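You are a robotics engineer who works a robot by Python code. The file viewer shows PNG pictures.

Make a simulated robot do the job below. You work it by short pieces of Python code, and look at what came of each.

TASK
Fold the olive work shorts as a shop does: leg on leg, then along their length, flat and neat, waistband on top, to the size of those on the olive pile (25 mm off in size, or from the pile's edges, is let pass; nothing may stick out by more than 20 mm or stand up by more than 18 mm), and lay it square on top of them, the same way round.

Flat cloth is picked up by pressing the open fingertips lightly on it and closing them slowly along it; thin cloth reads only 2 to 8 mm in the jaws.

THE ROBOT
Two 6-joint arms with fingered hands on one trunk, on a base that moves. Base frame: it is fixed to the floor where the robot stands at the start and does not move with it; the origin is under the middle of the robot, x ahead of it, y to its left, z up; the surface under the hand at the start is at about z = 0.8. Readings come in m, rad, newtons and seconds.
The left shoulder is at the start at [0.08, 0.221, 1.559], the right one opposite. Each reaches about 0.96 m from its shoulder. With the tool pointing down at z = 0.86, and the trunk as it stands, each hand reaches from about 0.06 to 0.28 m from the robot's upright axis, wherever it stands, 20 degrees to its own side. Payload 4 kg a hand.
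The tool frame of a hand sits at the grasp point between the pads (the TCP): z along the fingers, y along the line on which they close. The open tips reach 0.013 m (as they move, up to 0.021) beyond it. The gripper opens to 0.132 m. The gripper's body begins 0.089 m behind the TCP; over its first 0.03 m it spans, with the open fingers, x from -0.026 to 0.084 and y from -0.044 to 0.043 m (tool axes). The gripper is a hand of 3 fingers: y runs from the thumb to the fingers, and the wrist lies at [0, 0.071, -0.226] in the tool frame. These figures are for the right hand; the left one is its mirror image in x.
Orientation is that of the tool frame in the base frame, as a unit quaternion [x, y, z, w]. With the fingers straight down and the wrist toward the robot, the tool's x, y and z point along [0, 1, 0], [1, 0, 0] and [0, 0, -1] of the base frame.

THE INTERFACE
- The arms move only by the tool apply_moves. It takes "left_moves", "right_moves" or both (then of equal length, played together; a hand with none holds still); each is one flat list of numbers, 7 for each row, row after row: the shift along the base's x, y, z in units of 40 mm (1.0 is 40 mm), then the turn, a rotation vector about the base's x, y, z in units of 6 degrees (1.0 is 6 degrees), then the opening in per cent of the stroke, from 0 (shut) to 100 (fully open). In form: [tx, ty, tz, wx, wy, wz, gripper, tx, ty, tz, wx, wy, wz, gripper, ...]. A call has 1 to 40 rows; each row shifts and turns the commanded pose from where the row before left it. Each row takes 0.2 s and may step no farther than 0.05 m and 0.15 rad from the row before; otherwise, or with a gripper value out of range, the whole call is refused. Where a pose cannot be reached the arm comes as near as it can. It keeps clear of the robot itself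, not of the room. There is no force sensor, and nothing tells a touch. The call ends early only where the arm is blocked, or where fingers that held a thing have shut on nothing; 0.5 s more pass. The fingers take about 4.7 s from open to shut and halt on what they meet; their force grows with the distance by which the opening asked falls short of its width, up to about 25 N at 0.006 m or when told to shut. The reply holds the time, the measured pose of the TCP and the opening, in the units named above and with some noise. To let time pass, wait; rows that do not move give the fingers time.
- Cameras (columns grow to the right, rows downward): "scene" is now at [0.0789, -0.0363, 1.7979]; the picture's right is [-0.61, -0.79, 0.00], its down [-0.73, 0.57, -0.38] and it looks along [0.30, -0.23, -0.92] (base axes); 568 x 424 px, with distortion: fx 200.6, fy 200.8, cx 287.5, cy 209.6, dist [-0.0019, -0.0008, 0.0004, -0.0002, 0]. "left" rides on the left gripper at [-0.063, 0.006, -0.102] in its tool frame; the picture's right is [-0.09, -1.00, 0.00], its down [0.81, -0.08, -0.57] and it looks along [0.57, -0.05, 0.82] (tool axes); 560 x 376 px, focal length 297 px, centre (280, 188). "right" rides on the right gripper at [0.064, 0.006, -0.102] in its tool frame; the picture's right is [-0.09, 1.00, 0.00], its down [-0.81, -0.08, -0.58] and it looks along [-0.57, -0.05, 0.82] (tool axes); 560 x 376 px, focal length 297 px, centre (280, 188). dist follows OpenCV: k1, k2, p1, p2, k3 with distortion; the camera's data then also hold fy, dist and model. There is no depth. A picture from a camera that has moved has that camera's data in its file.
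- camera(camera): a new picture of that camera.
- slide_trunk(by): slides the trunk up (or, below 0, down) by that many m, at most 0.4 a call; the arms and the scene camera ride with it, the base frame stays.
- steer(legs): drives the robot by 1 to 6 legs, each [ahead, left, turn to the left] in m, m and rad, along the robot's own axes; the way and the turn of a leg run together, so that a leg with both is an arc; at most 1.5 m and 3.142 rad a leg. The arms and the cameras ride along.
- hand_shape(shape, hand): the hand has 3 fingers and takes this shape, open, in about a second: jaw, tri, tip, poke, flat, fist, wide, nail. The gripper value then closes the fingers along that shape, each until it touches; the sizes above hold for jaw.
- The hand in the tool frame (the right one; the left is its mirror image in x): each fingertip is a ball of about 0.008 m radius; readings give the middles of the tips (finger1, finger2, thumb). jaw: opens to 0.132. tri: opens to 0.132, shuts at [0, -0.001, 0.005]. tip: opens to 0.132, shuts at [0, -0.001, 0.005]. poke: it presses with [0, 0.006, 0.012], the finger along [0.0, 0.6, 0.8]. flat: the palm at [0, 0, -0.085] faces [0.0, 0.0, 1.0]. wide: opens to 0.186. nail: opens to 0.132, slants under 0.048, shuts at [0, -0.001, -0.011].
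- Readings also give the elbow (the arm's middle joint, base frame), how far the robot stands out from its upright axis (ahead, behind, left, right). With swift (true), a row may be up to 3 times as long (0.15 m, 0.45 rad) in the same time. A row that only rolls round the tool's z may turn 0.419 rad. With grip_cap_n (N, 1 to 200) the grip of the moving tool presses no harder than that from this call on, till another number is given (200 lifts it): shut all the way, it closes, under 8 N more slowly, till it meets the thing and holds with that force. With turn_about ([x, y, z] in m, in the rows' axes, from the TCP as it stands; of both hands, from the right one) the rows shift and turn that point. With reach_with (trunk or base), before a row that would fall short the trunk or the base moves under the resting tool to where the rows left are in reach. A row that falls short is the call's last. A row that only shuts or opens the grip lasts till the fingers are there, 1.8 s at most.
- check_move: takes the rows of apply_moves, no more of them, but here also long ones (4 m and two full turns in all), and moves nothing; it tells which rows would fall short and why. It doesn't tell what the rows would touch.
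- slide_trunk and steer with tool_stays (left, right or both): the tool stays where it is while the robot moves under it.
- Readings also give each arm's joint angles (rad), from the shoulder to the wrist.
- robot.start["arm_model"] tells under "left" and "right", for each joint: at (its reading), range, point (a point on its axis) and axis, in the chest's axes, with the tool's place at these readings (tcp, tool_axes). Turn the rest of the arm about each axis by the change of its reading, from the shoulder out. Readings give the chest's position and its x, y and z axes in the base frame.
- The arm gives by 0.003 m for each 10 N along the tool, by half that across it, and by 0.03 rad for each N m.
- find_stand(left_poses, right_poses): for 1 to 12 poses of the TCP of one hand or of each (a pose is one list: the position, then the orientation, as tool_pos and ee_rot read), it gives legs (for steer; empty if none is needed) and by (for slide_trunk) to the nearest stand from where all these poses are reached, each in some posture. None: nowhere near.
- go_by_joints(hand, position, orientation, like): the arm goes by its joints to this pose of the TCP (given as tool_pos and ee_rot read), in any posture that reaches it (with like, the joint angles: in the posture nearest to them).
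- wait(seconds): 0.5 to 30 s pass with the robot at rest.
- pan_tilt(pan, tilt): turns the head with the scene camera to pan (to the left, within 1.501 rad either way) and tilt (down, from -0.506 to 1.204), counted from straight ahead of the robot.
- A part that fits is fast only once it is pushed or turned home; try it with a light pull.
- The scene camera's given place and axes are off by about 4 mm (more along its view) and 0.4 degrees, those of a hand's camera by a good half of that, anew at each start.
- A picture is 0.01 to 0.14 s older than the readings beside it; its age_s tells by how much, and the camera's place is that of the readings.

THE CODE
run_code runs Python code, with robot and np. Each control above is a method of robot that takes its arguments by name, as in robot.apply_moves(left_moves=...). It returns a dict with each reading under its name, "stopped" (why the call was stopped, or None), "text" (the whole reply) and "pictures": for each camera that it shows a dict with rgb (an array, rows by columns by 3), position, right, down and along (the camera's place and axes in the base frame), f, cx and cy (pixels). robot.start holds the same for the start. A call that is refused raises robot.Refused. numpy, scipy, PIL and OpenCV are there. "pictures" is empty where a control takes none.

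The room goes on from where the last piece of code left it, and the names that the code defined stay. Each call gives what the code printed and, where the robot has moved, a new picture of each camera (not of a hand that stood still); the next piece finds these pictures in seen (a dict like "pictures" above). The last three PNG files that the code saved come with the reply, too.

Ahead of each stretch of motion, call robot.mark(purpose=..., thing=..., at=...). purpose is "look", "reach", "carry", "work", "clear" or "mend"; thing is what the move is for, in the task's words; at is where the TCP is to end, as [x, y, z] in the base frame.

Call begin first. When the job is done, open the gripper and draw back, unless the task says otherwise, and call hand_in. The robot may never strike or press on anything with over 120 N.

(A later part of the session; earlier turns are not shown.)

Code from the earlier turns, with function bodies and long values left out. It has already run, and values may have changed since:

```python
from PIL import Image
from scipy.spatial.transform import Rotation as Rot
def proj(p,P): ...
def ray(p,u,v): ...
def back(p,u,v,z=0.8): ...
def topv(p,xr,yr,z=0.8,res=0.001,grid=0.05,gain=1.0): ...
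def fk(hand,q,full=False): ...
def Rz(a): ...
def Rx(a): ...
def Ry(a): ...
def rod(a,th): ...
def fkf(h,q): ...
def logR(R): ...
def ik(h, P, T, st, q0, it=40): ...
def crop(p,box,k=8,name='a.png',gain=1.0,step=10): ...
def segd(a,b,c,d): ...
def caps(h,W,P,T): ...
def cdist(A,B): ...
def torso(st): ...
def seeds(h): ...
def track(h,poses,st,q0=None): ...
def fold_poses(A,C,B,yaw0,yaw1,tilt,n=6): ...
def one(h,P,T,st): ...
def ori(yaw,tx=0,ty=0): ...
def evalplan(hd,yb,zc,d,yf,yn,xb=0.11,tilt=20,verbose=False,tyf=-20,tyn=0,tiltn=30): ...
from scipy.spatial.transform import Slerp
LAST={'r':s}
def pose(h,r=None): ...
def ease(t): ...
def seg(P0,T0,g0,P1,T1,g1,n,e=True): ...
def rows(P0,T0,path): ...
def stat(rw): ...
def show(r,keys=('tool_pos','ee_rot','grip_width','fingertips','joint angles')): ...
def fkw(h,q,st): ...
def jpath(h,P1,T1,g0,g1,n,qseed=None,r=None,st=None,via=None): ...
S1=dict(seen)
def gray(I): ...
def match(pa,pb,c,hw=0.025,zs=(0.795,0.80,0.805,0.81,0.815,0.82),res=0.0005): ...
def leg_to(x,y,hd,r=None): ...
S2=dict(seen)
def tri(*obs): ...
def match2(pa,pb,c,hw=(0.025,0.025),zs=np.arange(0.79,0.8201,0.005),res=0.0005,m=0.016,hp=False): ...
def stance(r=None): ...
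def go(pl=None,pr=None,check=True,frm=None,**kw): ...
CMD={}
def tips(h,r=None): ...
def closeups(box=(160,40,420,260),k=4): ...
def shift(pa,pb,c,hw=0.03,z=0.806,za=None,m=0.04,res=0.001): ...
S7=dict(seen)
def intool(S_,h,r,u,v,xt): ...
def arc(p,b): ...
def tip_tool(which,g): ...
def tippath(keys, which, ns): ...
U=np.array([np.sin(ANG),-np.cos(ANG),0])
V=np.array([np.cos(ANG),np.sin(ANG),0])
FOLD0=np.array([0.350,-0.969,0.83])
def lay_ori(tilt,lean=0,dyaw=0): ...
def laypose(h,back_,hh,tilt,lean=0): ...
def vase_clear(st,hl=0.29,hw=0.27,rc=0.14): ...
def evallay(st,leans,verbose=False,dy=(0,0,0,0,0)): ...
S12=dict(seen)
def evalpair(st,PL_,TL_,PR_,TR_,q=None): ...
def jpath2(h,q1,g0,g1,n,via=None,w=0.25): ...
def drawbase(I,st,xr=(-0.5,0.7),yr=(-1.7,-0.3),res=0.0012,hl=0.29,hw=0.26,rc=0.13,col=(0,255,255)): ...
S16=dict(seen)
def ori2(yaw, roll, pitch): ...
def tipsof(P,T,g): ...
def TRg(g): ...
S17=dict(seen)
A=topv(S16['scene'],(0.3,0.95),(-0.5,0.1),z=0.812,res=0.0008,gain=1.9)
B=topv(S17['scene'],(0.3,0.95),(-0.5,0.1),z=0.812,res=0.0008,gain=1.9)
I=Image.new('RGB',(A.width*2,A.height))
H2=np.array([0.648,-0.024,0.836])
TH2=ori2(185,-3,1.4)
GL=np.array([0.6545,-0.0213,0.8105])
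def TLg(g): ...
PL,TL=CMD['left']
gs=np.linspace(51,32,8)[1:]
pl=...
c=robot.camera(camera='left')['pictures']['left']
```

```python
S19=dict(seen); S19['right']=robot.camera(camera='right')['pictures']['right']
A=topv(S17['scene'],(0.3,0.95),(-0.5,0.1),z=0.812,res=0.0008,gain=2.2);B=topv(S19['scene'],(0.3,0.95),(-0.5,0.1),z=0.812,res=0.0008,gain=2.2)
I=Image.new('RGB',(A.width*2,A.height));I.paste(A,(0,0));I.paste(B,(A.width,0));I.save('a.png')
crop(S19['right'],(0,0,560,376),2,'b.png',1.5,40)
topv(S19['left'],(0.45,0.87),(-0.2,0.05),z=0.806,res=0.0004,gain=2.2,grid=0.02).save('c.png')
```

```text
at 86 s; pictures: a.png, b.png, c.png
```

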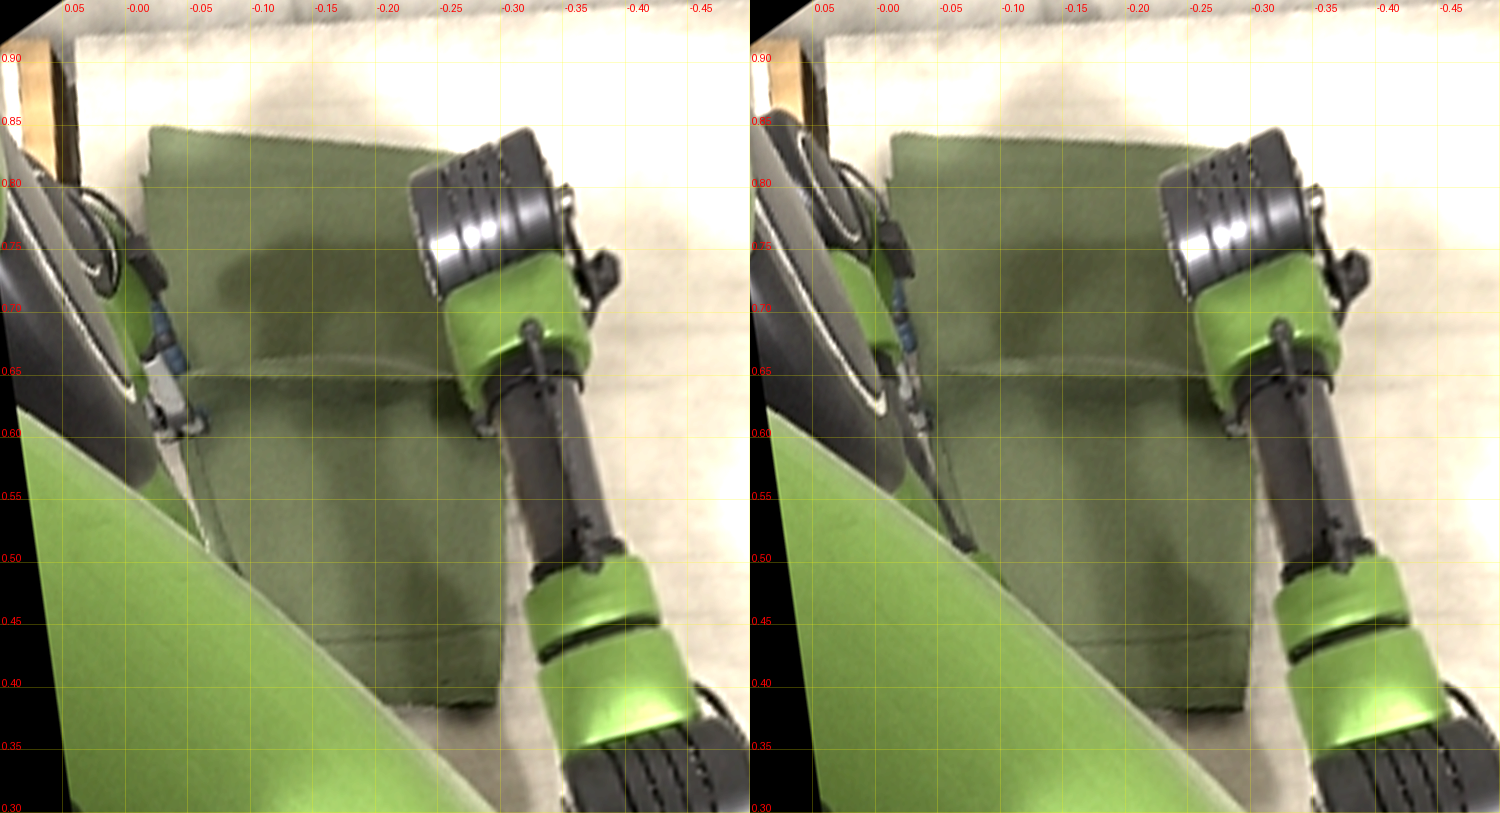

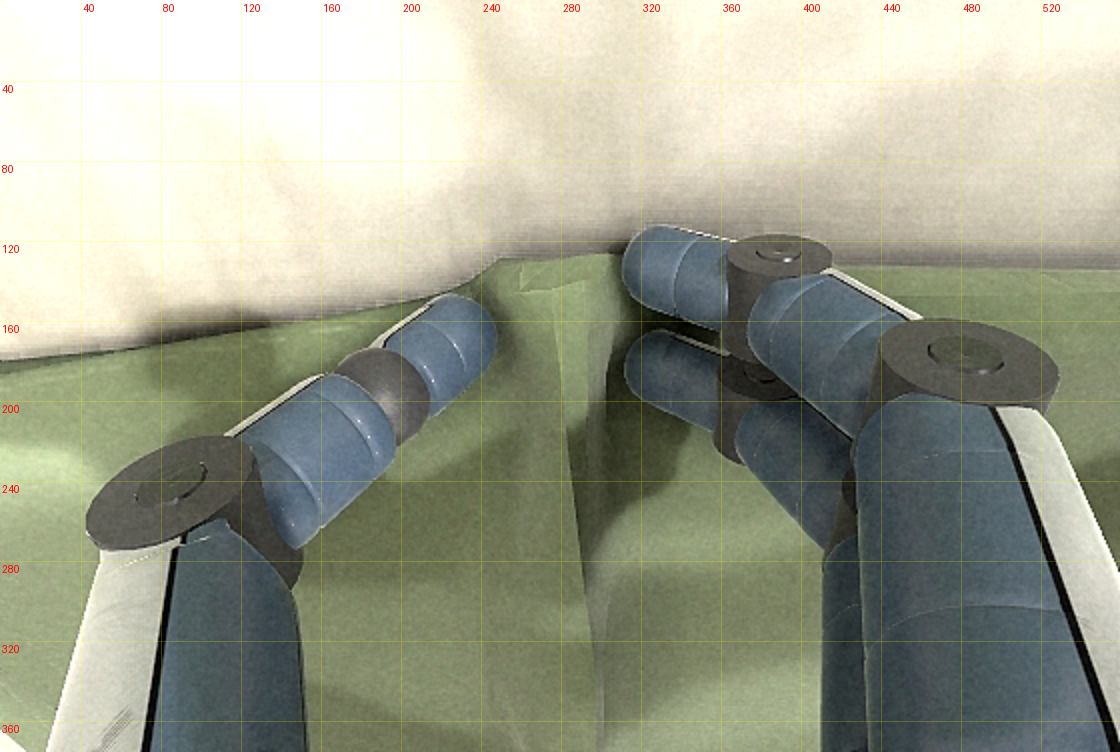

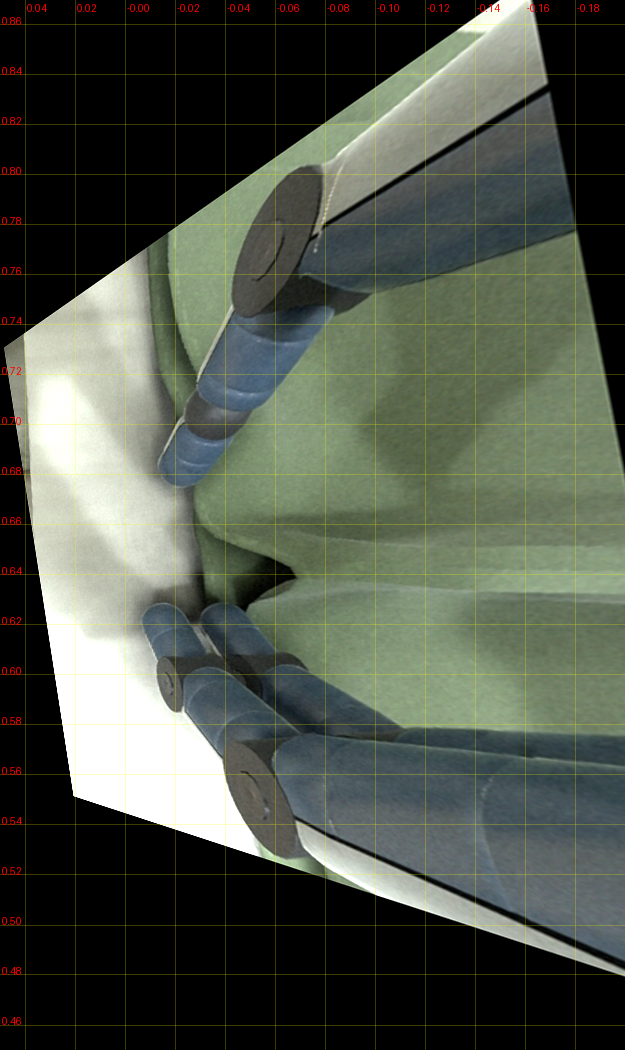

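```python
def fwd(dirdeg,pitch,var=180):
    # fingers point along dirdeg, pitch = degrees below the horizontal; var 180: two fingers underneath
    return Rz(np.radians(dirdeg))@Ry(-np.radians(90-pitch))@ori(var)
def column(st):
    Rb=Rz(st[2]); o=np.array([st[0],st[1],0])
    return [(o+Rb@np.array([-0.16,y,0.2]),o+Rb@np.array([-0.16,y,st[3]]),0.075) for y in(-0.07,0.07)]
def torso(st):
    Rb=Rz(st[2]); o=np.array([st[0],st[1],st[3]])
    return [(o+Rb@np.array([0,y,0.05]),o+Rb@np.array([0,y,-0.25]),0.11) for y in(-0.05,0.05)]+column(st)
def runpath(seq,q0=None,verbose=False):
    q=dict(q0) if q0 else {'left':np.array(LAST['r']['left_joint angles']),'right':np.array(LAST['r']['right_joint angles'])}
    m=dict(mL=9,mR=9,el=9,aa=9,tor=9,sing=9)
    for k,(st,L_,R_) in enumerate(seq):
        C={}
        for h,(P,T) in(('left',L_),('right',R_)):
            qq,e,W,mg=ik(h,P,T,st,q[h],60)
            if e>2e-3: return 'fail %s at %d %s'%(h,k,np.round(qq,2)),q
            q[h]=qq; C[h]=caps(h,W,P,T); key='mL' if h=='left' else 'mR'; m[key]=min(m[key],mg); m['el']=min(m['el'],qq[3]); m['sing']=min(m['sing'],abs(qq[5]))
            m['tor']=min(m['tor'],cdist(C[h][2:],torso(st)))
        m['aa']=min(m['aa'],cdist(C['left'],C['right']))
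        if verbose: print(k,np.round(q['left'],2),np.round(q['right'],2),round(cdist(C['left'],C['right']),3))
    return {k:round(float(v),2) for k,v in m.items()},q
def interp(a,b,n):
    out=[]
    for i in range(1,n+1):
        t=i/n; st=tuple(np.array(a[0])+(np.array(b[0])-a[0])*t); ps=[]
        for (P0,T0),(P1,T1) in zip(a[1:],b[1:]):
            ps.append((np.array(P0)+(np.array(P1)-P0)*t,Rot.from_rotvec(Rot.from_matrix(T1@T0.T).as_rotvec()*t).as_matrix()@T0))
        out.append((st,*ps))
    return out
CL=np.array([0.25,-0.135,0.80]); CR=np.array([0.258,-0.27,0.80])
for hd in(-30,-15,0):
  for xb in(-0.15,-0.25):
    for yb in(-0.3,-0.42):
      for zc in(1.33,):
        st=(xb,yb,np.radians(hd),zc)
        a=(st,([0.40,-0.10,0.87],ori(175)),([0.40,-0.29,0.87],ori(178)))
        b=(st,(CL+[-0.04,0,0.02],fwd(-12,50)),(CR+[-0.04,0,0.02],fwd(3,50))); c=(st,(CL,fwd(-12,50)),(CR,fwd(3,50)))
        print(hd,xb,yb,zc,runpath([a]+interp(a,b,4)+[c])[0])
```

```text
-30 -0.15 -0.3 1.33 fail left at 4 [ 1.87 -0.87  0.    2.22  1.18 -2.01  1.12]
-30 -0.15 -0.42 1.33 fail left at 4 [ 1.87 -0.57  0.    2.12  1.37 -1.95  1.48]
-30 -0.25 -0.3 1.33 {'mL': 0.06, 'mR': 0.38, 'el': 0.62, 'aa': 0.05, 'tor': -0.1, 'sing': 0.6}
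-30 -0.25 -0.42 1.33 fail right at 0 [-1.05  1.05  0.    0.43 -0.41 -0.89 -2.43]
-15 -0.15 -0.3 1.33 fail left at 0 [ 0.3  -0.02  0.    2.12  0.08 -1.42  3.  ]
-15 -0.15 -0.42 1.33 {'mL': 0.25, 'mR': 0.41, 'el': 1.22, 'aa': -0.05, 'tor': -0.07, 'sing': 1.06}
-15 -0.25 -0.3 1.33 fail left at 0 [ 0.29  0.23  0.    1.81  0.08 -1.35  3.  ]
-15 -0.25 -0.42 1.33 {'mL': 0.21, 'mR': 0.56, 'el': 0.6, 'aa': 0.03, 'tor': -0.06, 'sing': 0.87}
0 -0.15 -0.3 1.33 fail left at 0 [-0.04  0.12  0.    1.96  0.03 -1.39  3.  ]
0 -0.15 -0.42 1.33 {'mL': 0.16, 'mR': 0.54, 'el': 1.48, 'aa': 0.02, 'tor': -0.08, 'sing': 0.9}
0 -0.25 -0.3 1.33 fail left at 0 [-0.03  0.37  0.    1.61  0.04 -1.29  3.  ]
0 -0.25 -0.42 1.33 {'mL': 0.14, 'mR': 0.55, 'el': 1.08, 'aa': 0.05, 'tor': -0.01, 'sing': 0.67}
at 86 s; pictures: none, as the robot has not moved
```

```python
ims=[topv(p,(-1.6,0.2),(-1.3,0.7),z=0.0,res=0.003,grid=0.2,gain=1.4) for p in(S1['left'],S2['left'],S12['left'],S7['left'])]
I=Image.new('RGB',(ims[0].width*2,ims[0].height*2))
for k,a in enumerate(ims): I.paste(a,((k%2)*a.width,(k//2)*a.height))
I.save('a.png')
Q0={'left':np.array([0,0.3,0,1.6,0.2,-1.3,2.8]),'right':np.array([-0.3,0.4,0,1.5,-0.3,-1.2,-2.7])}
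for hd in(-10,0,10):
  for xb,yb in((-0.25,-0.42),(-0.32,-0.42),(-0.32,-0.34)):
      for zc in(1.25,1.35):
        st=(xb,yb,np.radians(hd),zc)
        a=(st,([0.34,-0.11,0.87],ori(172)),([0.34,-0.29,0.87],ori(178)))
        b=(st,(CL+[-0.04,0,0.02],fwd(-10,55)),(CR+[-0.04,0,0.02],fwd(5,55))); c=(st,(CL,fwd(-10,55)),(CR,fwd(5,55)))
        res,q=runpath([a]+interp(a,b,4)+[c],Q0); print(hd,xb,yb,zc,res,np.round(q['left'],1),np.round(q['right'],1))
```

```text
-10 -0.25 -0.42 1.25 {'mL': 0.17, 'mR': 0.48, 'el': 1.28, 'aa': 0.05, 'tor': -0.04, 'sing': 0.87} [ 0.7 -0.4  0.   2.2  0.9 -0.9  2.2] [-1.1  0.2  0.   1.6 -1.  -1.  -2.1]
-10 -0.25 -0.42 1.35 {'mL': 0.25, 'mR': 0.59, 'el': 1.09, 'aa': 0.05, 'tor': -0.04, 'sing': 0.73} [ 0.7 -0.4  0.   2.   1.2 -0.7  1.8] [-1.1  0.2  0.   1.3 -1.2 -0.9 -1.8]
-10 -0.32 -0.42 1.25 {'mL': 0.16, 'mR': 0.49, 'el': 0.93, 'aa': 0.05, 'tor': 0.01, 'sing': 0.81} [ 0.6 -0.2  0.   2.1  0.8 -0.8  2.3] [-1.   0.3  0.   1.4 -1.  -0.9 -2.1]
-10 -0.32 -0.42 1.35 {'mL': 0.23, 'mR': 0.6, 'el': 0.63, 'aa': 0.05, 'tor': 0.01, 'sing': 0.64} [ 0.6 -0.2  0.   1.8  1.1 -0.6  2. ] [-1.   0.4  0.   1.1 -1.3 -0.7 -1.7]
-10 -0.32 -0.34 1.25 {'mL': 0.03, 'mR': 0.35, 'el': 1.19, 'aa': 0.05, 'tor': 0.02, 'sing': 0.64} [ 0.3 -0.3  0.   2.2  0.5 -0.6  2.7] [-0.9  0.2  0.   1.6 -0.9 -0.8 -2.3]
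-10 -0.32 -0.34 1.35 {'mL': 0.07, 'mR': 0.44, 'el': 0.99, 'aa': 0.05, 'tor': 0.02, 'sing': 0.4} [ 0.3 -0.3  0.   1.9  0.8 -0.4  2.3] [-0.9  0.2  0.   1.4 -1.1 -0.6 -1.9]
0 -0.25 -0.42 1.25 {'mL': 0.14, 'mR': 0.47, 'el': 1.47, 'aa': 0.05, 'tor': 0.0, 'sing': 0.79} [ 0.4 -0.3  0.   2.2  0.8 -0.8  2.3] [-1.   0.1  0.   1.7 -1.1 -1.  -2.1]
0 -0.25 -0.42 1.35 {'mL': 0.2, 'mR': 0.58, 'el': 1.3, 'aa': 0.05, 'tor': 0.0, 'sing': 0.62} [ 0.4 -0.3  0.   1.9  1.1 -0.6  2. ] [-1.   0.1  0.   1.4 -1.2 -0.9 -1.8]
0 -0.32 -0.42 1.25 {'mL': 0.14, 'mR': 0.46, 'el': 1.18, 'aa': 0.05, 'tor': 0.04, 'sing': 0.75} [ 0.3 -0.1  0.   2.   0.7 -0.8  2.4] [-0.8  0.3  0.   1.6 -1.  -0.9 -2.1]
0 -0.32 -0.42 1.35 {'mL': 0.19, 'mR': 0.57, 'el': 0.97, 'aa': 0.05, 'tor': 0.04, 'sing': 0.56} [ 0.3 -0.2  0.   1.8  1.  -0.6  2.1] [-0.9  0.3  0.   1.3 -1.2 -0.8 -1.8]
0 -0.32 -0.34 1.25 {'mL': 0.01, 'mR': 0.33, 'el': 1.4, 'aa': 0.05, 'tor': 0.05, 'sing': 0.62} [ 0.1 -0.2  0.   2.1  0.4 -0.6  2.8] [-0.7  0.1  0.   1.8 -0.9 -0.8 -2.3]
0 -0.32 -0.34 1.35 {'mL': 0.04, 'mR': 0.41, 'el': 1.22, 'aa': 0.05, 'tor': 0.05, 'sing': 0.37} [ 0.1 -0.2  0.   1.8  0.7 -0.4  2.5] [-0.7  0.1  0.   1.5 -1.1 -0.7 -1.9]
10 -0.25 -0.42 1.25 {'mL': 0.12, 'mR': 0.42, 'el': 1.64, 'aa': 0.05, 'tor': 0.04, 'sing': 0.74} [ 0.1 -0.2  0.   2.1  0.7 -0.7  2.4] [-0.9  0.   0.   1.8 -1.1 -1.1 -2.1]
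10 -0.25 -0.42 1.35 {'mL': 0.17, 'mR': 0.56, 'el': 1.48, 'aa': 0.05, 'tor': 0.03, 'sing': 0.55} [ 0.1 -0.2  0.   1.8  1.  -0.5  2.1] [-0.9  0.   0.   1.6 -1.2 -1.  -1.8]
10 -0.32 -0.42 1.25 {'mL': 0.12, 'mR': 0.44, 'el': 1.39, 'aa': 0.05, 'tor': 0.05, 'sing': 0.71} [ 0.1 -0.1  0.   1.9  0.6 -0.7  2.5] [-0.7  0.2  0.   1.7 -1.  -1.  -2.1]
10 -0.32 -0.42 1.35 {'mL': 0.17, 'mR': 0.54, 'el': 1.22, 'aa': 0.05, 'tor': 0.06, 'sing': 0.51} [ 0.1 -0.1  0.   1.7  0.9 -0.5  2.2] [-0.7  0.1  0.   1.4 -1.2 -0.8 -1.8]
10 -0.32 -0.34 1.25 {'mL': 0.0, 'mR': 0.31, 'el': 1.53, 'aa': 0.05, 'tor': 0.06, 'sing': 0.61} [-0.2 -0.1  0.   2.   0.3 -0.6  2.8] [-0.6  0.   0.   1.9 -0.9 -0.9 -2.3]
10 -0.32 -0.34 1.35 {'mL': 0.02, 'mR': 0.39, 'el': 1.36, 'aa': 0.05, 'tor': 0.06, 'sing': 0.35} [-0.2 -0.1  0.   1.7  0.6 -0.3  2.6] [-0.6 -0.   0.   1.6 -1.1 -0.7 -1.9]
at 86 s; pictures: a.png
```

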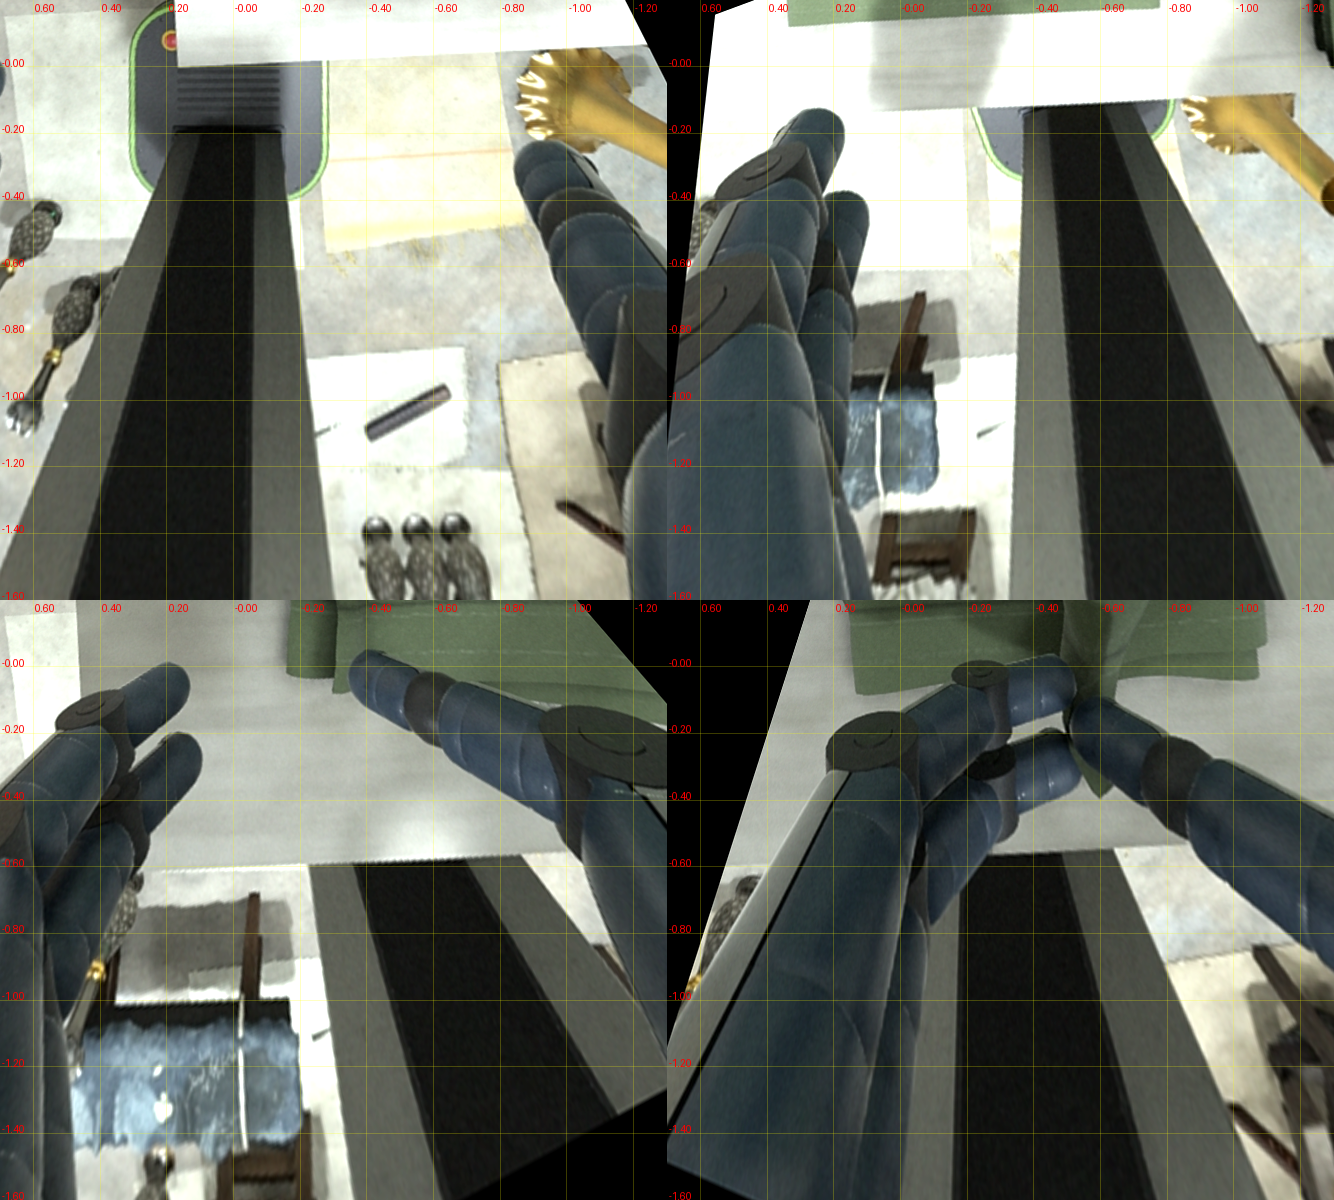

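```python
def zpose(back_,hh,pitch=55,vL=0.165,vR=0.03,sl=-10,sr=5):
    o=FOLD0-U*back_+[0,0,hh]
    return (o+V*vL,fwd(-85.8+sl,pitch)),(o+V*vR,fwd(-85.8+sr,pitch))
ZP=[(0.36,0.45,55),(0.24,0.40,55),(0.12,0.34,55),(-0.02,0.27,55),(0.06,0.245,55),(0.17,0.16,55),(0.245,0.025,50)]
Q1={'left':np.array([0,0.3,0,1.6,0.6,-1.0,2.3]),'right':np.array([-0.5,0.4,0,1.5,-0.8,-1.0,-2.2])}
for hd in(-35,-50,-65):
  for xb,yb in((0.05,-0.15),(0.05,-0.27),(0.10,-0.2),(0.10,-0.32),(-0.02,-0.3)):
      for zc in(1.52,):
        st=(xb,yb,np.radians(hd),zc)
        res,q=runpath([(st,*zpose(*z)) for z in ZP],Q1); print(hd,xb,yb,zc,res)
```

```text
-35 0.05 -0.15 1.52 fail left at 2 [-0.54  1.18  0.    0.21  1.36 -0.51  1.67]
-35 0.05 -0.27 1.52 fail left at 3 [-0.55  0.95  0.    0.51  1.23 -0.43  1.8 ]
-35 0.1 -0.2 1.52 fail left at 3 [-0.65  1.18  0.    0.07  1.94 -0.28  1.07]
-35 0.1 -0.32 1.52 {'mL': 0.15, 'mR': 0.08, 'el': 0.59, 'aa': 0.05, 'tor': 0.01, 'sing': 0.5}
-35 -0.02 -0.3 1.52 fail left at 3 [-0.44  0.99  0.    0.44  1.27 -0.51  1.73]
-50 0.05 -0.15 1.52 fail left at 3 [-0.36  1.06  0.    0.32  1.53 -0.27  1.49]
-50 0.05 -0.27 1.52 {'mL': 0.18, 'mR': 0.25, 'el': 0.53, 'aa': 0.05, 'tor': 0.03, 'sing': 0.52}
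-50 0.1 -0.2 1.52 fail left at 3 [-0.4   1.04  0.    0.32  1.45 -0.32  1.59]
-50 0.1 -0.32 1.52 fail left at 0 [ 0.12  0.04  0.    2.57  0.88 -1.51  2.74]
-50 -0.02 -0.3 1.52 {'mL': 0.3, 'mR': 0.24, 'el': 0.44, 'aa': 0.04, 'tor': 0.04, 'sing': 0.62}
-65 0.05 -0.15 1.52 fail left at 3 [-0.08  1.01  0.    0.39  1.34 -0.38  1.69]
-65 0.05 -0.27 1.52 {'mL': 0.04, 'mR': 0.32, 'el': 0.66, 'aa': 0.05, 'tor': 0.01, 'sing': 0.66}
-65 0.1 -0.2 1.52 {'mL': 0.08, 'mR': 0.4, 'el': 0.7, 'aa': 0.05, 'tor': 0.04, 'sing': 0.47}
-65 0.1 -0.32 1.52 fail left at 0 [ 0.56 -0.09  0.    2.57  1.03 -1.58  2.7 ]
-65 -0.02 -0.3 1.52 fail right at 6 [-1.02  0.56  0.    0.43 -1.57 -1.21 -1.01]
at 86 s; pictures: none, as the robot has not moved
```

```python
PL,TL=CMD['left']
DL=np.array([0.641,-0.048,0.8135]); TD=ori2(186,6,0.6)
up=PL+[0,0,0.024]
pl=seg(PL,TL,32,up,TL,32,3,False)+seg(up,TL,32,DL+[0,0,0.021],TD,36,4)+seg(DL+[0,0,0.021],TD,36,DL,TD,36,4,False)
robot.mark(purpose='mend',thing='olive work shorts (slide the waistband over the table edge)',at=DL.tolist())
r=go(pl,None,frm=dict(CMD)); print(tips('left'))
c=robot.camera(camera='left')['pictures']['left']
topv(c,(0.56,0.74),(-0.11,0.02),z=0.806,res=0.00025,gain=2.0,grid=0.01).save('a.png')
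```

```text
left (11, np.float64(0.0092), np.float64(0.05))
stopped None clock 89.3 base [0.099, -0.248, -0.772] chest [0.1084, -0.2456, 1.3311]
left [0.6397, -0.0496, 0.8171] [0.743, -0.667, 0.036, 0.038] 0.048 [[-0.0119, 0.0309, 0.0046], [0.0123, 0.0317, 0.0052], [0.0005, -0.0327, 0.0038]] [1.189, -0.257, 0.0, 2.194, 0.284, -1.292, 2.885]
right [0.6376, -0.2985, 0.8167] [0.719, -0.695, -0.013, 0.013] 0.0271 [[0.012, 0.0204, 0.0056], [-0.0117, 0.0206, 0.0052], [0.0006, -0.0218, 0.004]] [-1.047, 0.604, 0.0, 1.089, -0.169, -1.045, -2.864]
[[0.6077, -0.0416, 0.8115], [0.6095, -0.0657, 0.8135], [0.6723, -0.047, 0.8131]]
at 89 s; pictures: scene, left, a.png
```

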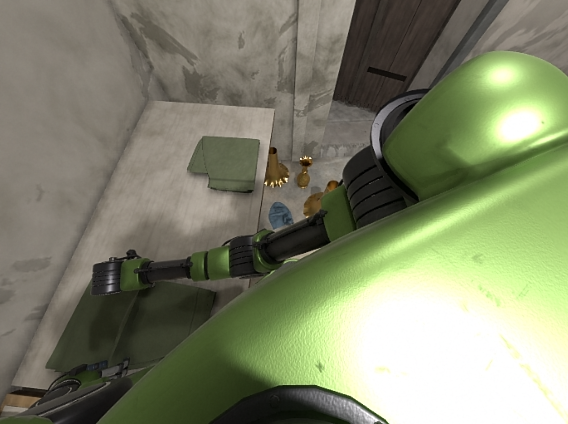

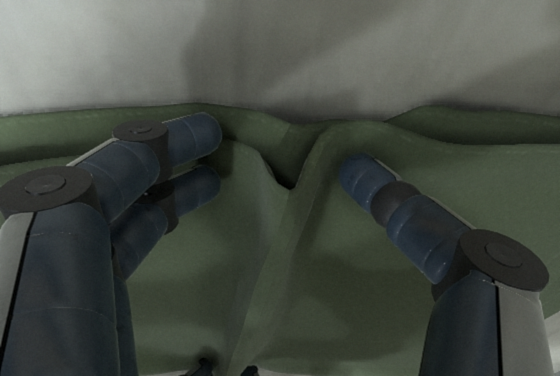

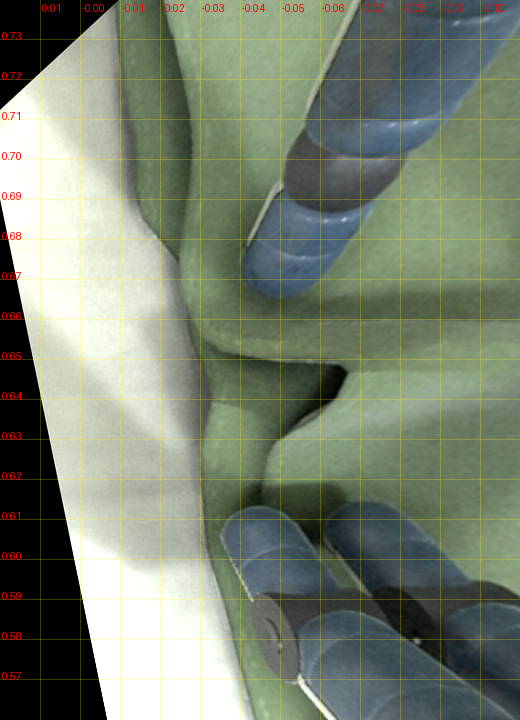

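```python
S20=dict(seen)
b=LAST['r']['robot x, y, heading']
lg=leg_to(b[0]-0.168,b[1],b[2]); print(lg)
robot.mark(purpose='mend',thing='olive work shorts (slide the waistband over the table edge)',at=[0.47,-0.2985,0.817])
r=robot.steer(legs=[lg]); show(r); print(tips('left'),tips('right'))
```

```text
[-0.12037484999248939, -0.11719170401221106, 0.0]
stopped None clock 91.6 base [-0.073, -0.2502, -0.778] chest [-0.072, -0.2442, 1.3317]
left [0.4676, -0.0496, 0.8172] [0.742, -0.669, 0.037, 0.039] 0.0463 [[-0.0119, 0.0306, 0.006], [0.0112, 0.0301, 0.0056], [-0.0001, -0.0317, 0.0049]] [1.182, -0.243, 0.0, 2.173, 0.279, -1.29, 2.889]
right [0.4651, -0.2993, 0.8169] [0.718, -0.696, -0.013, 0.014] 0.0194 [[0.0123, 0.0158, 0.0043], [-0.0121, 0.0167, 0.0047], [0.0, -0.0183, 0.0044]] [-1.045, 0.625, 0.0, 1.044, -0.168, -1.026, -2.864]
[[0.436, -0.0416, 0.8102], [0.4388, -0.0644, 0.8131], [0.4991, -0.0468, 0.8121]] [[0.4495, -0.3121, 0.8132], [0.4479, -0.2877, 0.8128], [0.4832, -0.2987, 0.8118]]
at 92 s; pictures: scene, right, left
```

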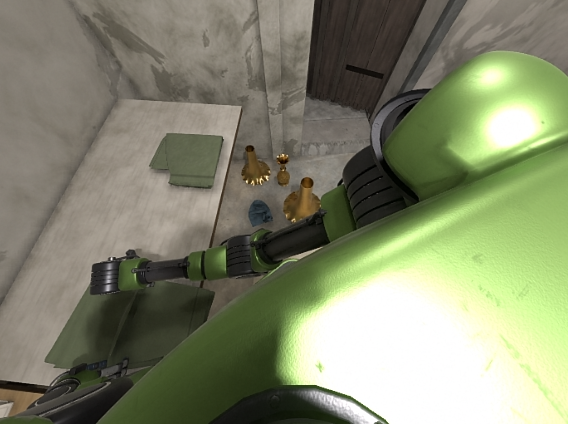

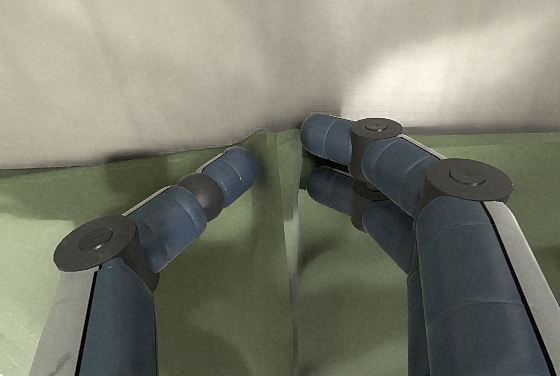

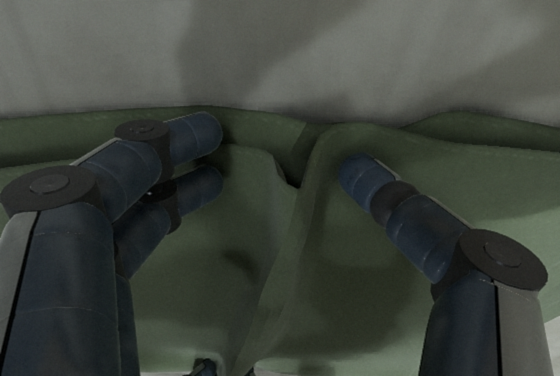

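```python
S21=dict(seen)
PL,TL=pose('left'); PR,TR=pose('right')
pl=seg(PL,TL,36,PL+[0,0,0.012],TL,36,2,False)+seg(PL+[0,0,0.012],TL,36,PL+[0.01,-0.03,0.075],ori(172,0,-10),50,6)
pr=seg(PR,TR,19,PR+[0,0,0.012],TR,19,2,False)+seg(PR+[0,0,0.012],TR,19,PR+[-0.01,0,0.075],ori(176,0,-10),45,6)
robot.mark(purpose='clear',thing='olive work shorts',at=pr[-1][0].tolist())
r=go(pl,pr)
if r is not None:
    S22={k:robot.camera(camera=k)['pictures'][k] for k in('left','right','scene')}
    lg=leg_to(-0.29,-0.41,np.radians(-5)); print(lg)
    robot.mark(purpose='reach',thing='olive work shorts (waistband)',at=[0.16,-0.11,0.89])
    r=robot.steer(legs=[lg]); show(r)
```

```text
left (8, np.float64(0.0149), np.float64(0.068))
right (8, np.float64(0.0135), np.float64(0.05))
stopped None clock 94.8 base [-0.0731, -0.2501, -0.778] chest [-0.0711, -0.2442, 1.3316]
left [0.4793, -0.0805, 0.892] [-0.655, 0.751, -0.057, 0.065] 0.065 [[-0.0115, 0.0397, 0.0048], [0.0118, 0.041, 0.0047], [-0.0004, -0.0418, 0.0034]] [1.08, -0.29, 0.0, 2.396, 0.328, -1.297, 2.738]
right [0.457, -0.3006, 0.891] [-0.681, 0.727, -0.058, 0.062] 0.0588 [[0.0125, 0.0374, 0.004], [-0.0123, 0.0381, 0.0054], [0.0, -0.0384, 0.0037]] [-1.08, 0.489, 0.0, 1.438, -0.305, -1.108, -2.747]
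[-0.13249403761134096, -0.24086557075617726, 0.6907335374002835]
stopped None clock 97.9 base [-0.2912, -0.4097, -0.084] chest [-0.2917, -0.4064, 1.3315]
left [0.0302, 0.0679, 0.8913] [0.87, -0.486, 0.032, -0.08] 0.0653 [[-0.0115, 0.0397, 0.0048], [0.0118, 0.041, 0.0047], [-0.0004, -0.0418, 0.0034]] [1.075, -0.293, 0.0, 2.398, 0.323, -1.293, 2.74]
right [0.1533, -0.1162, 0.8906] [0.886, -0.455, 0.035, -0.077] 0.0588 [[0.0125, 0.0374, 0.004], [-0.0123, 0.0381, 0.0054], [0.0, -0.0384, 0.0037]] [-1.079, 0.487, 0.0, 1.44, -0.302, -1.108, -2.751]
at 98 s; pictures: scene, right, left
```

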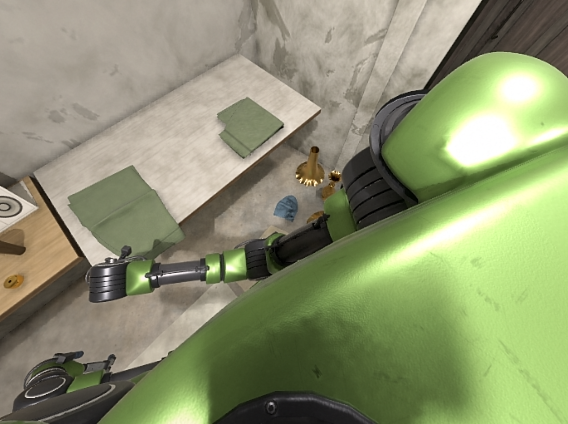

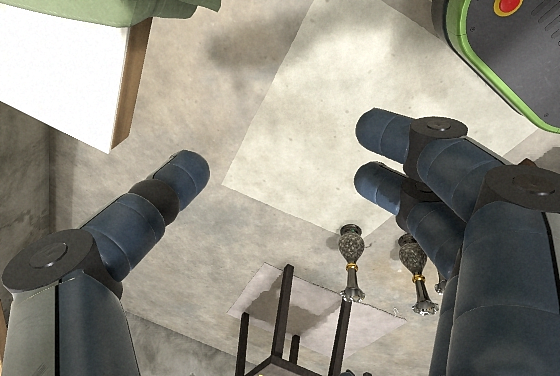

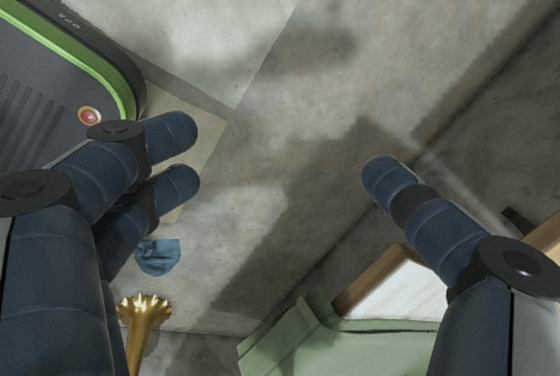

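```python
S23=dict(seen)
crop(S23['left'],(220,230,480,376),5,'a.png',1.6,20)
crop(S23['right'],(60,0,260,80),6,'b.png',1.1,20)
topv(S23['scene'],(0.15,0.75),(-0.45,0.1),z=0.806,res=0.0006,gain=1.4).save('c.png')
```

```text
at 98 s; pictures: a.png, b.png, c.png
```

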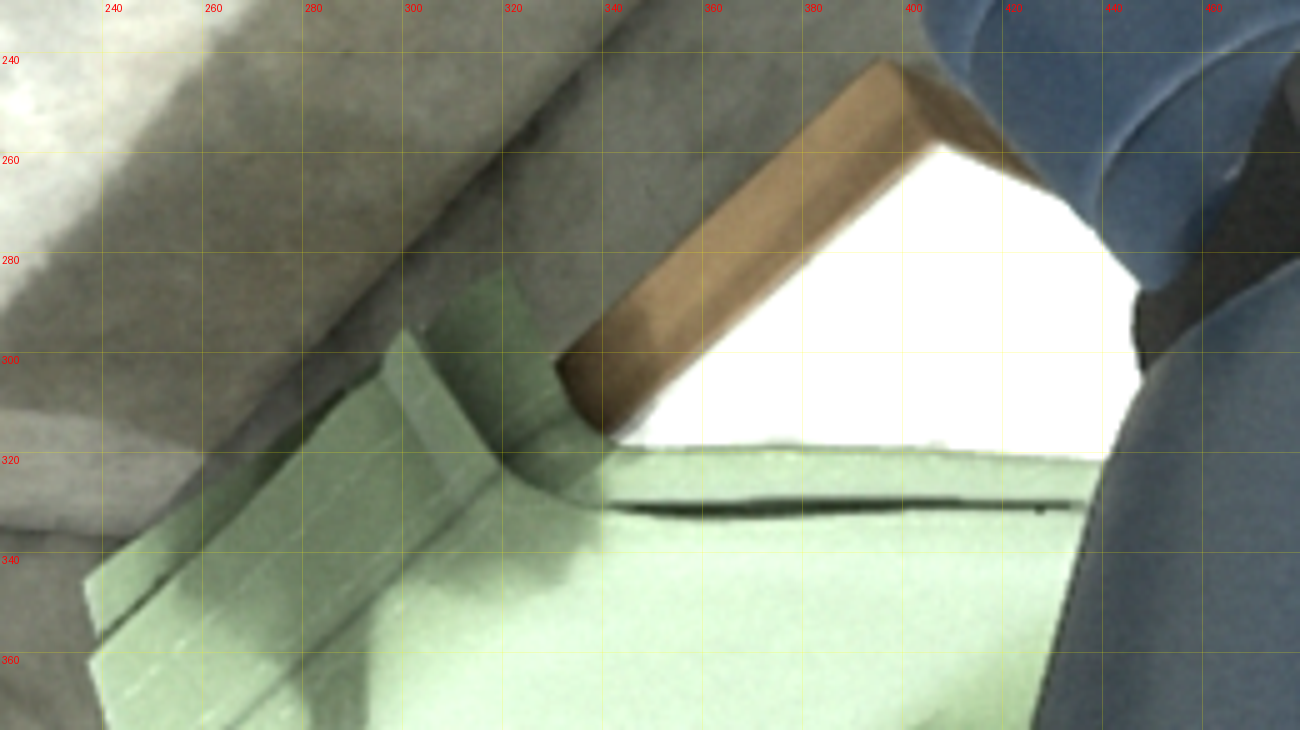

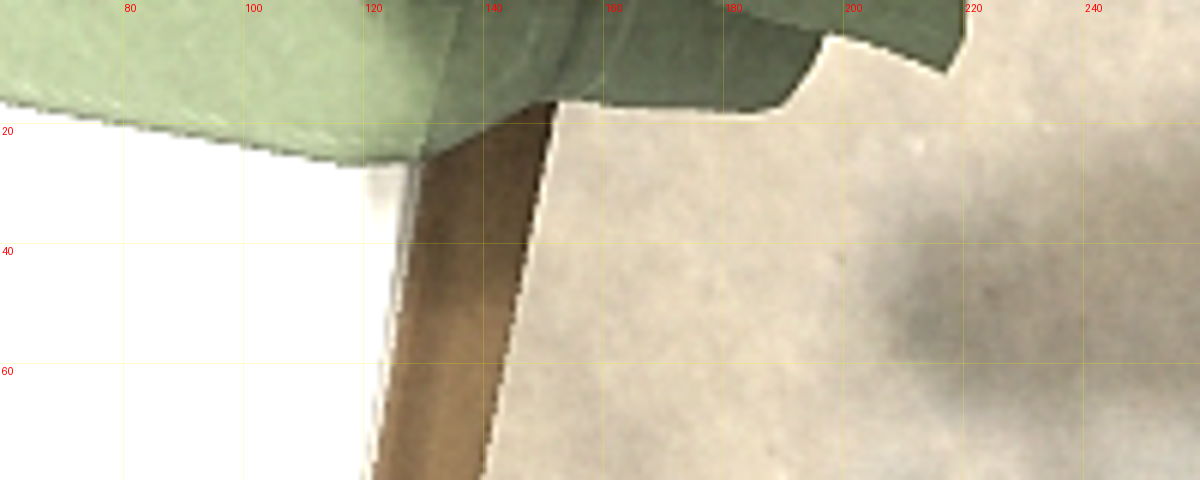

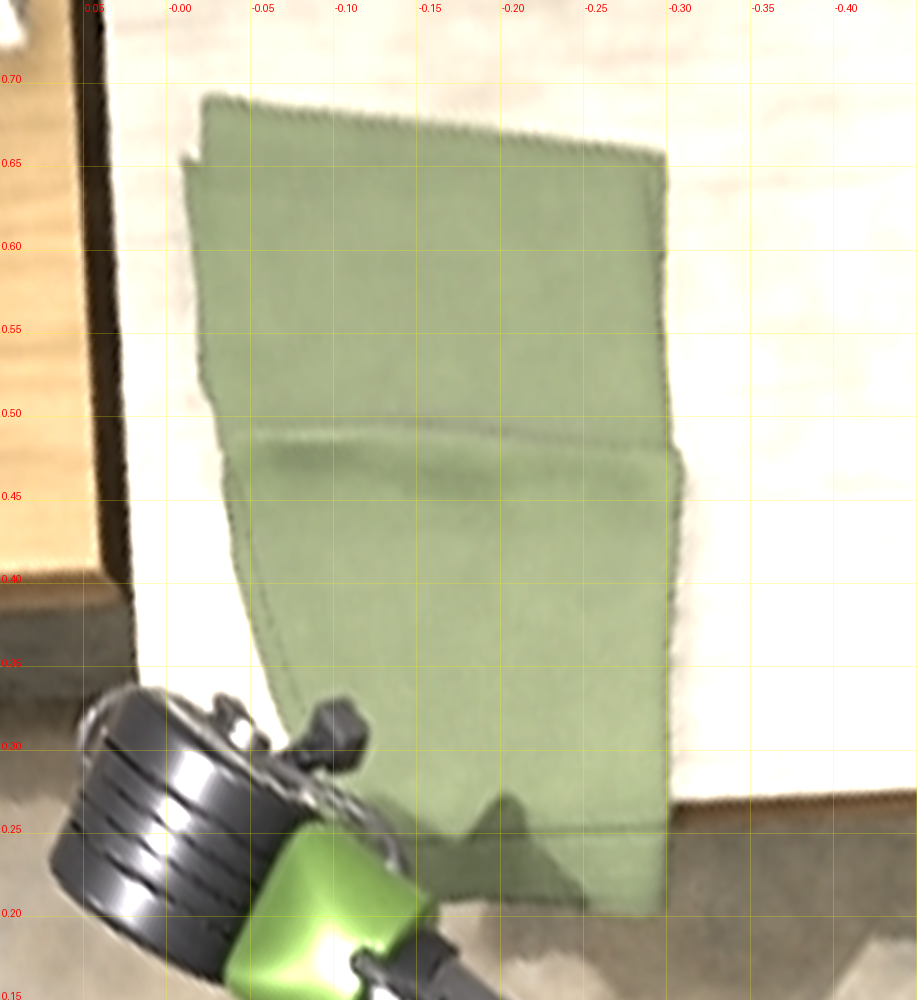

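```python
L_,R_,C_=S23['left'],S23['right'],S23['scene']
print('table corner',tri((L_,408,258),(R_,110,153.5)))
print('table corner bottom',tri((L_,397,241),(R_,129,136)))
print('lower corner',tri((L_,322,283),(R_,189,17.5)))
print('top corner',tri((L_,300.5,295),(R_,217,12)))
print('lower seam',tri((L_,334,312),(R_,153,16)))
u,v=proj(C_,np.array([0.20,-0.298,0.806])); print(u,v)
print('fold corner',tri((L_,236,346),(C_,u,v)))
for z in(0.80,0.81,0.82): print(z,np.round(back(L_,236,346,z),3),np.round(back(L_,237.5,361,z),3))
```

```text
table corner (array([0.2625, 0.0173, 0.7984]), [[-0.1, -0.1], [-0.2, 0.1]])
table corner bottom (array([0.2644, 0.0165, 0.77  ]), [[-1.4, -0.6], [-1.9, 0.5]])
lower corner (array([ 0.2543, -0.0983,  0.7491]), [[-1.7, -0.4], [-3.2, 0.4]])
top corner (array([ 0.2315, -0.1182,  0.7618]), [[-0.1, -0.0], [-0.2, 0.0]])
lower seam (array([ 0.2617, -0.1003,  0.7891]), [[-1.4, -0.5], [-3.0, 0.3]])
185.7712469815748 236.58583556103284
fold corner (array([ 0.2384, -0.2844,  0.7394]), [[-0.9, -0.5], [-0.3, -0.2]])
0.8 [ 0.177 -0.191  0.8  ] [ 0.198 -0.221  0.8  ]
0.81 [ 0.167 -0.175  0.81 ] [ 0.187 -0.203  0.81 ]
0.82 [ 0.157 -0.16   0.82 ] [ 0.175 -0.186  0.82 ]
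at 98 s; pictures: none, as the robot has not moved
```

```python
def at_tip(tip,T,g): return np.array(tip)-T@tip_tool('f',g)
TCL=fwd(-10,10); TCR=fwd(5,10)
PRE_L=at_tip([0.19,-0.130,0.728],TCL,75); PRE_R=at_tip([0.19,-0.273,0.724],TCR,75); print(PRE_L,PRE_R)
st=stance()
a=(st,pose('left'),pose('right')); m_=(st,([0.13,-0.08,0.85],fwd(5,50)),([0.14,-0.24,0.85],fwd(18,50))); b_=(st,(PRE_L,TCL),(PRE_R,TCR))
c_=(st,(at_tip([0.29,-0.137,0.735],TCL,75),TCL),(at_tip([0.29,-0.268,0.73],TCR,75),TCR))
d_=(st,(at_tip([0.245,-0.137,0.797],TCL,75),TCL),(at_tip([0.25,-0.268,0.797],TCR,75),TCR))
e_=(st,(at_tip([0.245,-0.137,0.797],TCL,0),TCL),(at_tip([0.25,-0.268,0.797],TCR,0),TCR))
print(runpath(interp(a,m_,3)+interp(m_,b_,4)+[c_,d_,e_],verbose=True)[0])
```

```text
[ 0.19506935 -0.13089386  0.78598709] [ 0.19512797 -0.27255136  0.78198709]
0 [ 0.98 -0.45  0.    2.4   0.51 -1.02  2.61] [-1.09  0.3   0.    1.63 -0.51 -1.   -2.6 ] 0.088
1 [ 0.87 -0.57  0.    2.34  0.78 -0.77  2.34] [-1.12  0.13  0.    1.73 -0.79 -0.89 -2.35] 0.073
2 [ 0.73 -0.61  0.    2.22  1.19 -0.59  1.91] [-1.15 -0.01  0.    1.76 -1.15 -0.83 -1.99] 0.067
3 [ 0.75 -0.6   0.    2.06  1.71 -0.65  1.41] [-1.17 -0.02  0.    1.61 -1.55 -0.83 -1.62] 0.066
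4 [ 0.74 -0.54  0.    1.87  2.08 -0.81  1.06] [-1.17  0.01  0.    1.41 -1.9  -0.94 -1.27] 0.067
5 [ 0.71 -0.46  0.    1.64  2.32 -1.02  0.83] [-1.16  0.09  0.    1.14 -2.17 -1.14 -1.  ] 0.071
6 [ 0.65 -0.33  0.    1.36  2.48 -1.27  0.66] [-1.14  0.25  0.    0.72 -2.34 -1.45 -0.75] 0.069
fail right at 7 [-0.95  0.62  0.    0.11 -2.49 -1.52 -0.48]
at 98 s; pictures: none, as the robot has not moved
```

```python
for dz in(-0.10,-0.14):
    st=stance(); st=(*st[:3],st[3]+dz)
    pl0=pose('left'); pr0=pose('right')
    a=(st,(pl0[0]+[0,0,dz],pl0[1]),(pr0[0]+[0,0,dz],pr0[1])); m_=(st,([0.12,-0.07,0.78],fwd(5,50)),([0.14,-0.23,0.78],fwd(18,50))); b_=(st,(PRE_L,TCL),(PRE_R,TCR))
    seq=[a]+interp(a,m_,2)+interp(m_,b_,3)+[(st,*x[1:]) for x in(c_,d_,e_)]
    print(runpath(seq,verbose=True)[0])
```

```text
0 [ 1.05 -0.29  0.    2.4   0.31 -1.29  2.76] [-1.07  0.49  0.    1.44 -0.3  -1.11 -2.76] 0.104
1 [ 0.97 -0.51  0.    2.41  0.64 -0.95  2.49] [-1.11  0.23  0.    1.7  -0.62 -0.97 -2.51] 0.08
2 [ 0.81 -0.62  0.    2.31  1.14 -0.71  1.98] [-1.16  0.02  0.    1.81 -1.09 -0.87 -2.08] 0.063
3 [ 0.81 -0.61  0.    2.17  1.67 -0.72  1.51] [-1.18 -0.01  0.    1.7  -1.54 -0.85 -1.7 ] 0.061
4 [ 0.75 -0.56  0.    2.    2.1  -0.85  1.13] [-1.17  0.    0.    1.53 -1.95 -0.96 -1.34] 0.063
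5 [ 0.65 -0.46  0.    1.78  2.4  -1.05  0.86] [-1.14  0.07  0.    1.3  -2.26 -1.18 -1.06] 0.067
6 [ 0.44 -0.25  0.    1.65  2.53 -0.86  0.72] [-0.95  0.25  0.    1.08 -2.38 -1.07 -0.89] 0.057
7 [ 0.5  -0.39  0.    1.94  2.38 -0.78  0.92] [-1.02  0.13  0.    1.44 -2.23 -0.96 -1.15] 0.057
8 [ 0.52 -0.38  0.    1.79  2.45 -0.9   0.81] [-1.03  0.14  0.    1.28 -2.29 -1.07 -1.03] 0.06
{'mL': 0.15, 'mR': 0.24, 'el': 1.08, 'aa': 0.06, 'tor': -0.06, 'sing': 0.71}
0 [ 1.05 -0.29  0.    2.4   0.31 -1.29  2.76] [-1.07  0.49  0.    1.44 -0.3  -1.11 -2.76] 0.104
1 [ 0.97 -0.49  0.    2.46  0.61 -1.01  2.54] [-1.11  0.25  0.    1.74 -0.6  -1.02 -2.55] 0.081
2 [ 0.81 -0.61  0.    2.43  1.02 -0.76  2.14] [-1.16  0.05  0.    1.9  -1.01 -0.93 -2.21] 0.064
3 [ 0.81 -0.62  0.    2.29  1.54 -0.72  1.68] [-1.18 -0.    0.    1.81 -1.44 -0.86 -1.85] 0.06
4 [ 0.75 -0.58  0.    2.12  2.01 -0.8   1.26] [-1.17 -0.    0.    1.66 -1.87 -0.92 -1.47] 0.061
5 [ 0.65 -0.49  0.    1.92  2.35 -0.98  0.94] [-1.14  0.04  0.    1.45 -2.22 -1.1  -1.16] 0.064
6 [ 0.44 -0.27  0.    1.79  2.46 -0.76  0.81] [-0.95  0.21  0.    1.25 -2.32 -0.98 -1.  ] 0.057
7 [ 0.5  -0.4   0.    2.06  2.29 -0.7   1.04] [-1.02  0.12  0.    1.56 -2.15 -0.89 -1.27] 0.057
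8 [ 0.52 -0.4   0.    1.93  2.39 -0.82  0.91] [-1.03  0.12  0.    1.43 -2.23 -0.99 -1.14] 0.06
{'mL': 0.1, 'mR': 0.24, 'el': 1.25, 'aa': 0.06, 'tor': -0.06, 'sing': 0.7}
at 98 s; pictures: none, as the robot has not moved
```

```python
robot.mark(purpose='reach',thing='olive work shorts (waistband)',at=PRE_R.tolist())
r=robot.slide_trunk(by=-0.12); show(r)
PL,TL=pose('left'); PR,TR=pose('right')
def smooth(keys,n,w=0.5):
    # keys: (P,T,g); Catmull-like pass through the keys with eased timing
    from scipy.interpolate import CubicSpline, PchipInterpolator
    from scipy.spatial.transform import RotationSpline
    Ps=np.array([k[0] for k in keys],float); Rs=Rot.from_matrix([k[1] for k in keys]); gs=[k[2] for k in keys]
    d=np.linalg.norm(np.diff(Ps,axis=0),axis=1)+0.15*(Rs[1:]*Rs[:-1].inv()).magnitude()+1e-4; s_=np.r_[0,np.cumsum(d)]/d.sum()
    t=np.arange(1,n+1)/n; t=np.clip((1-w)*t+w*t*t*(3-2*t),0,1); s_[-1]=1
    P=(CubicSpline(s_,Ps,bc_type='natural') if len(keys)>2 else PchipInterpolator(s_,Ps))(t); T=Slerp(s_,Rs)(t).as_matrix(); g=np.interp(t,s_,gs)
    return list(zip(P,T,g))
pl=smooth([(PL,TL,50),([0.15,-0.06,0.778],fwd(5,52),62),(PRE_L,TCL,75)],17,0.4)
pr=smooth([(PR,TR,45),([0.155,-0.22,0.778],fwd(18,48),60),(PRE_R,TCR,75)],17,0.4)
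print(max((P+T@tip_tool(w_,g))[0] for P,T,g in pl+pr for w_ in 'ft'))
r=go(pl,pr)
if r: print(tips('left'),tips('right'))
```

```text
stopped None clock 100.0 base [-0.2912, -0.4097, -0.084] chest [-0.2917, -0.4072, 1.2113]
left [0.0301, 0.0678, 0.7722] [0.87, -0.486, 0.032, -0.08] 0.0653 [[-0.0115, 0.0397, 0.0048], [0.0118, 0.041, 0.0047], [-0.0004, -0.0418, 0.0034]] [1.077, -0.29, 0.0, 2.4, 0.325, -1.297, 2.74]
right [0.1535, -0.1167, 0.7712] [0.886, -0.455, 0.035, -0.077] 0.0588 [[0.0125, 0.0374, 0.004], [-0.0123, 0.0381, 0.0054], [0.0, -0.0384, 0.0037]] [-1.079, 0.489, 0.0, 1.44, -0.302, -1.108, -2.751]
0.2092117171998407
left (17, np.float64(0.0205), np.float64(0.127))
right (17, np.float64(0.0129), np.float64(0.105))
left hand would fall short: row 5, 6, 7, 8, 9, 10, 11, 12, 13, 14, 15, 16, 17 (row 5: the arm would meet the robot's body; short by 0.007 m and 0.035 rad; the last pose is in reach with the trunk moved by 0.1 m; with reach_with the robot looks for a place from which the rows are in reach)
left fingertips at the last pose, as now bent (base frame): [[0.195, -0.119, 0.745], [0.191, -0.142, 0.744], [0.206, -0.133, 0.826]]
right fingertips at the last pose, as now bent (base frame): [[0.194, -0.285, 0.744], [0.192, -0.261, 0.743], [0.205, -0.272, 0.818]]
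at 100 s; pictures: scene, right, left
```

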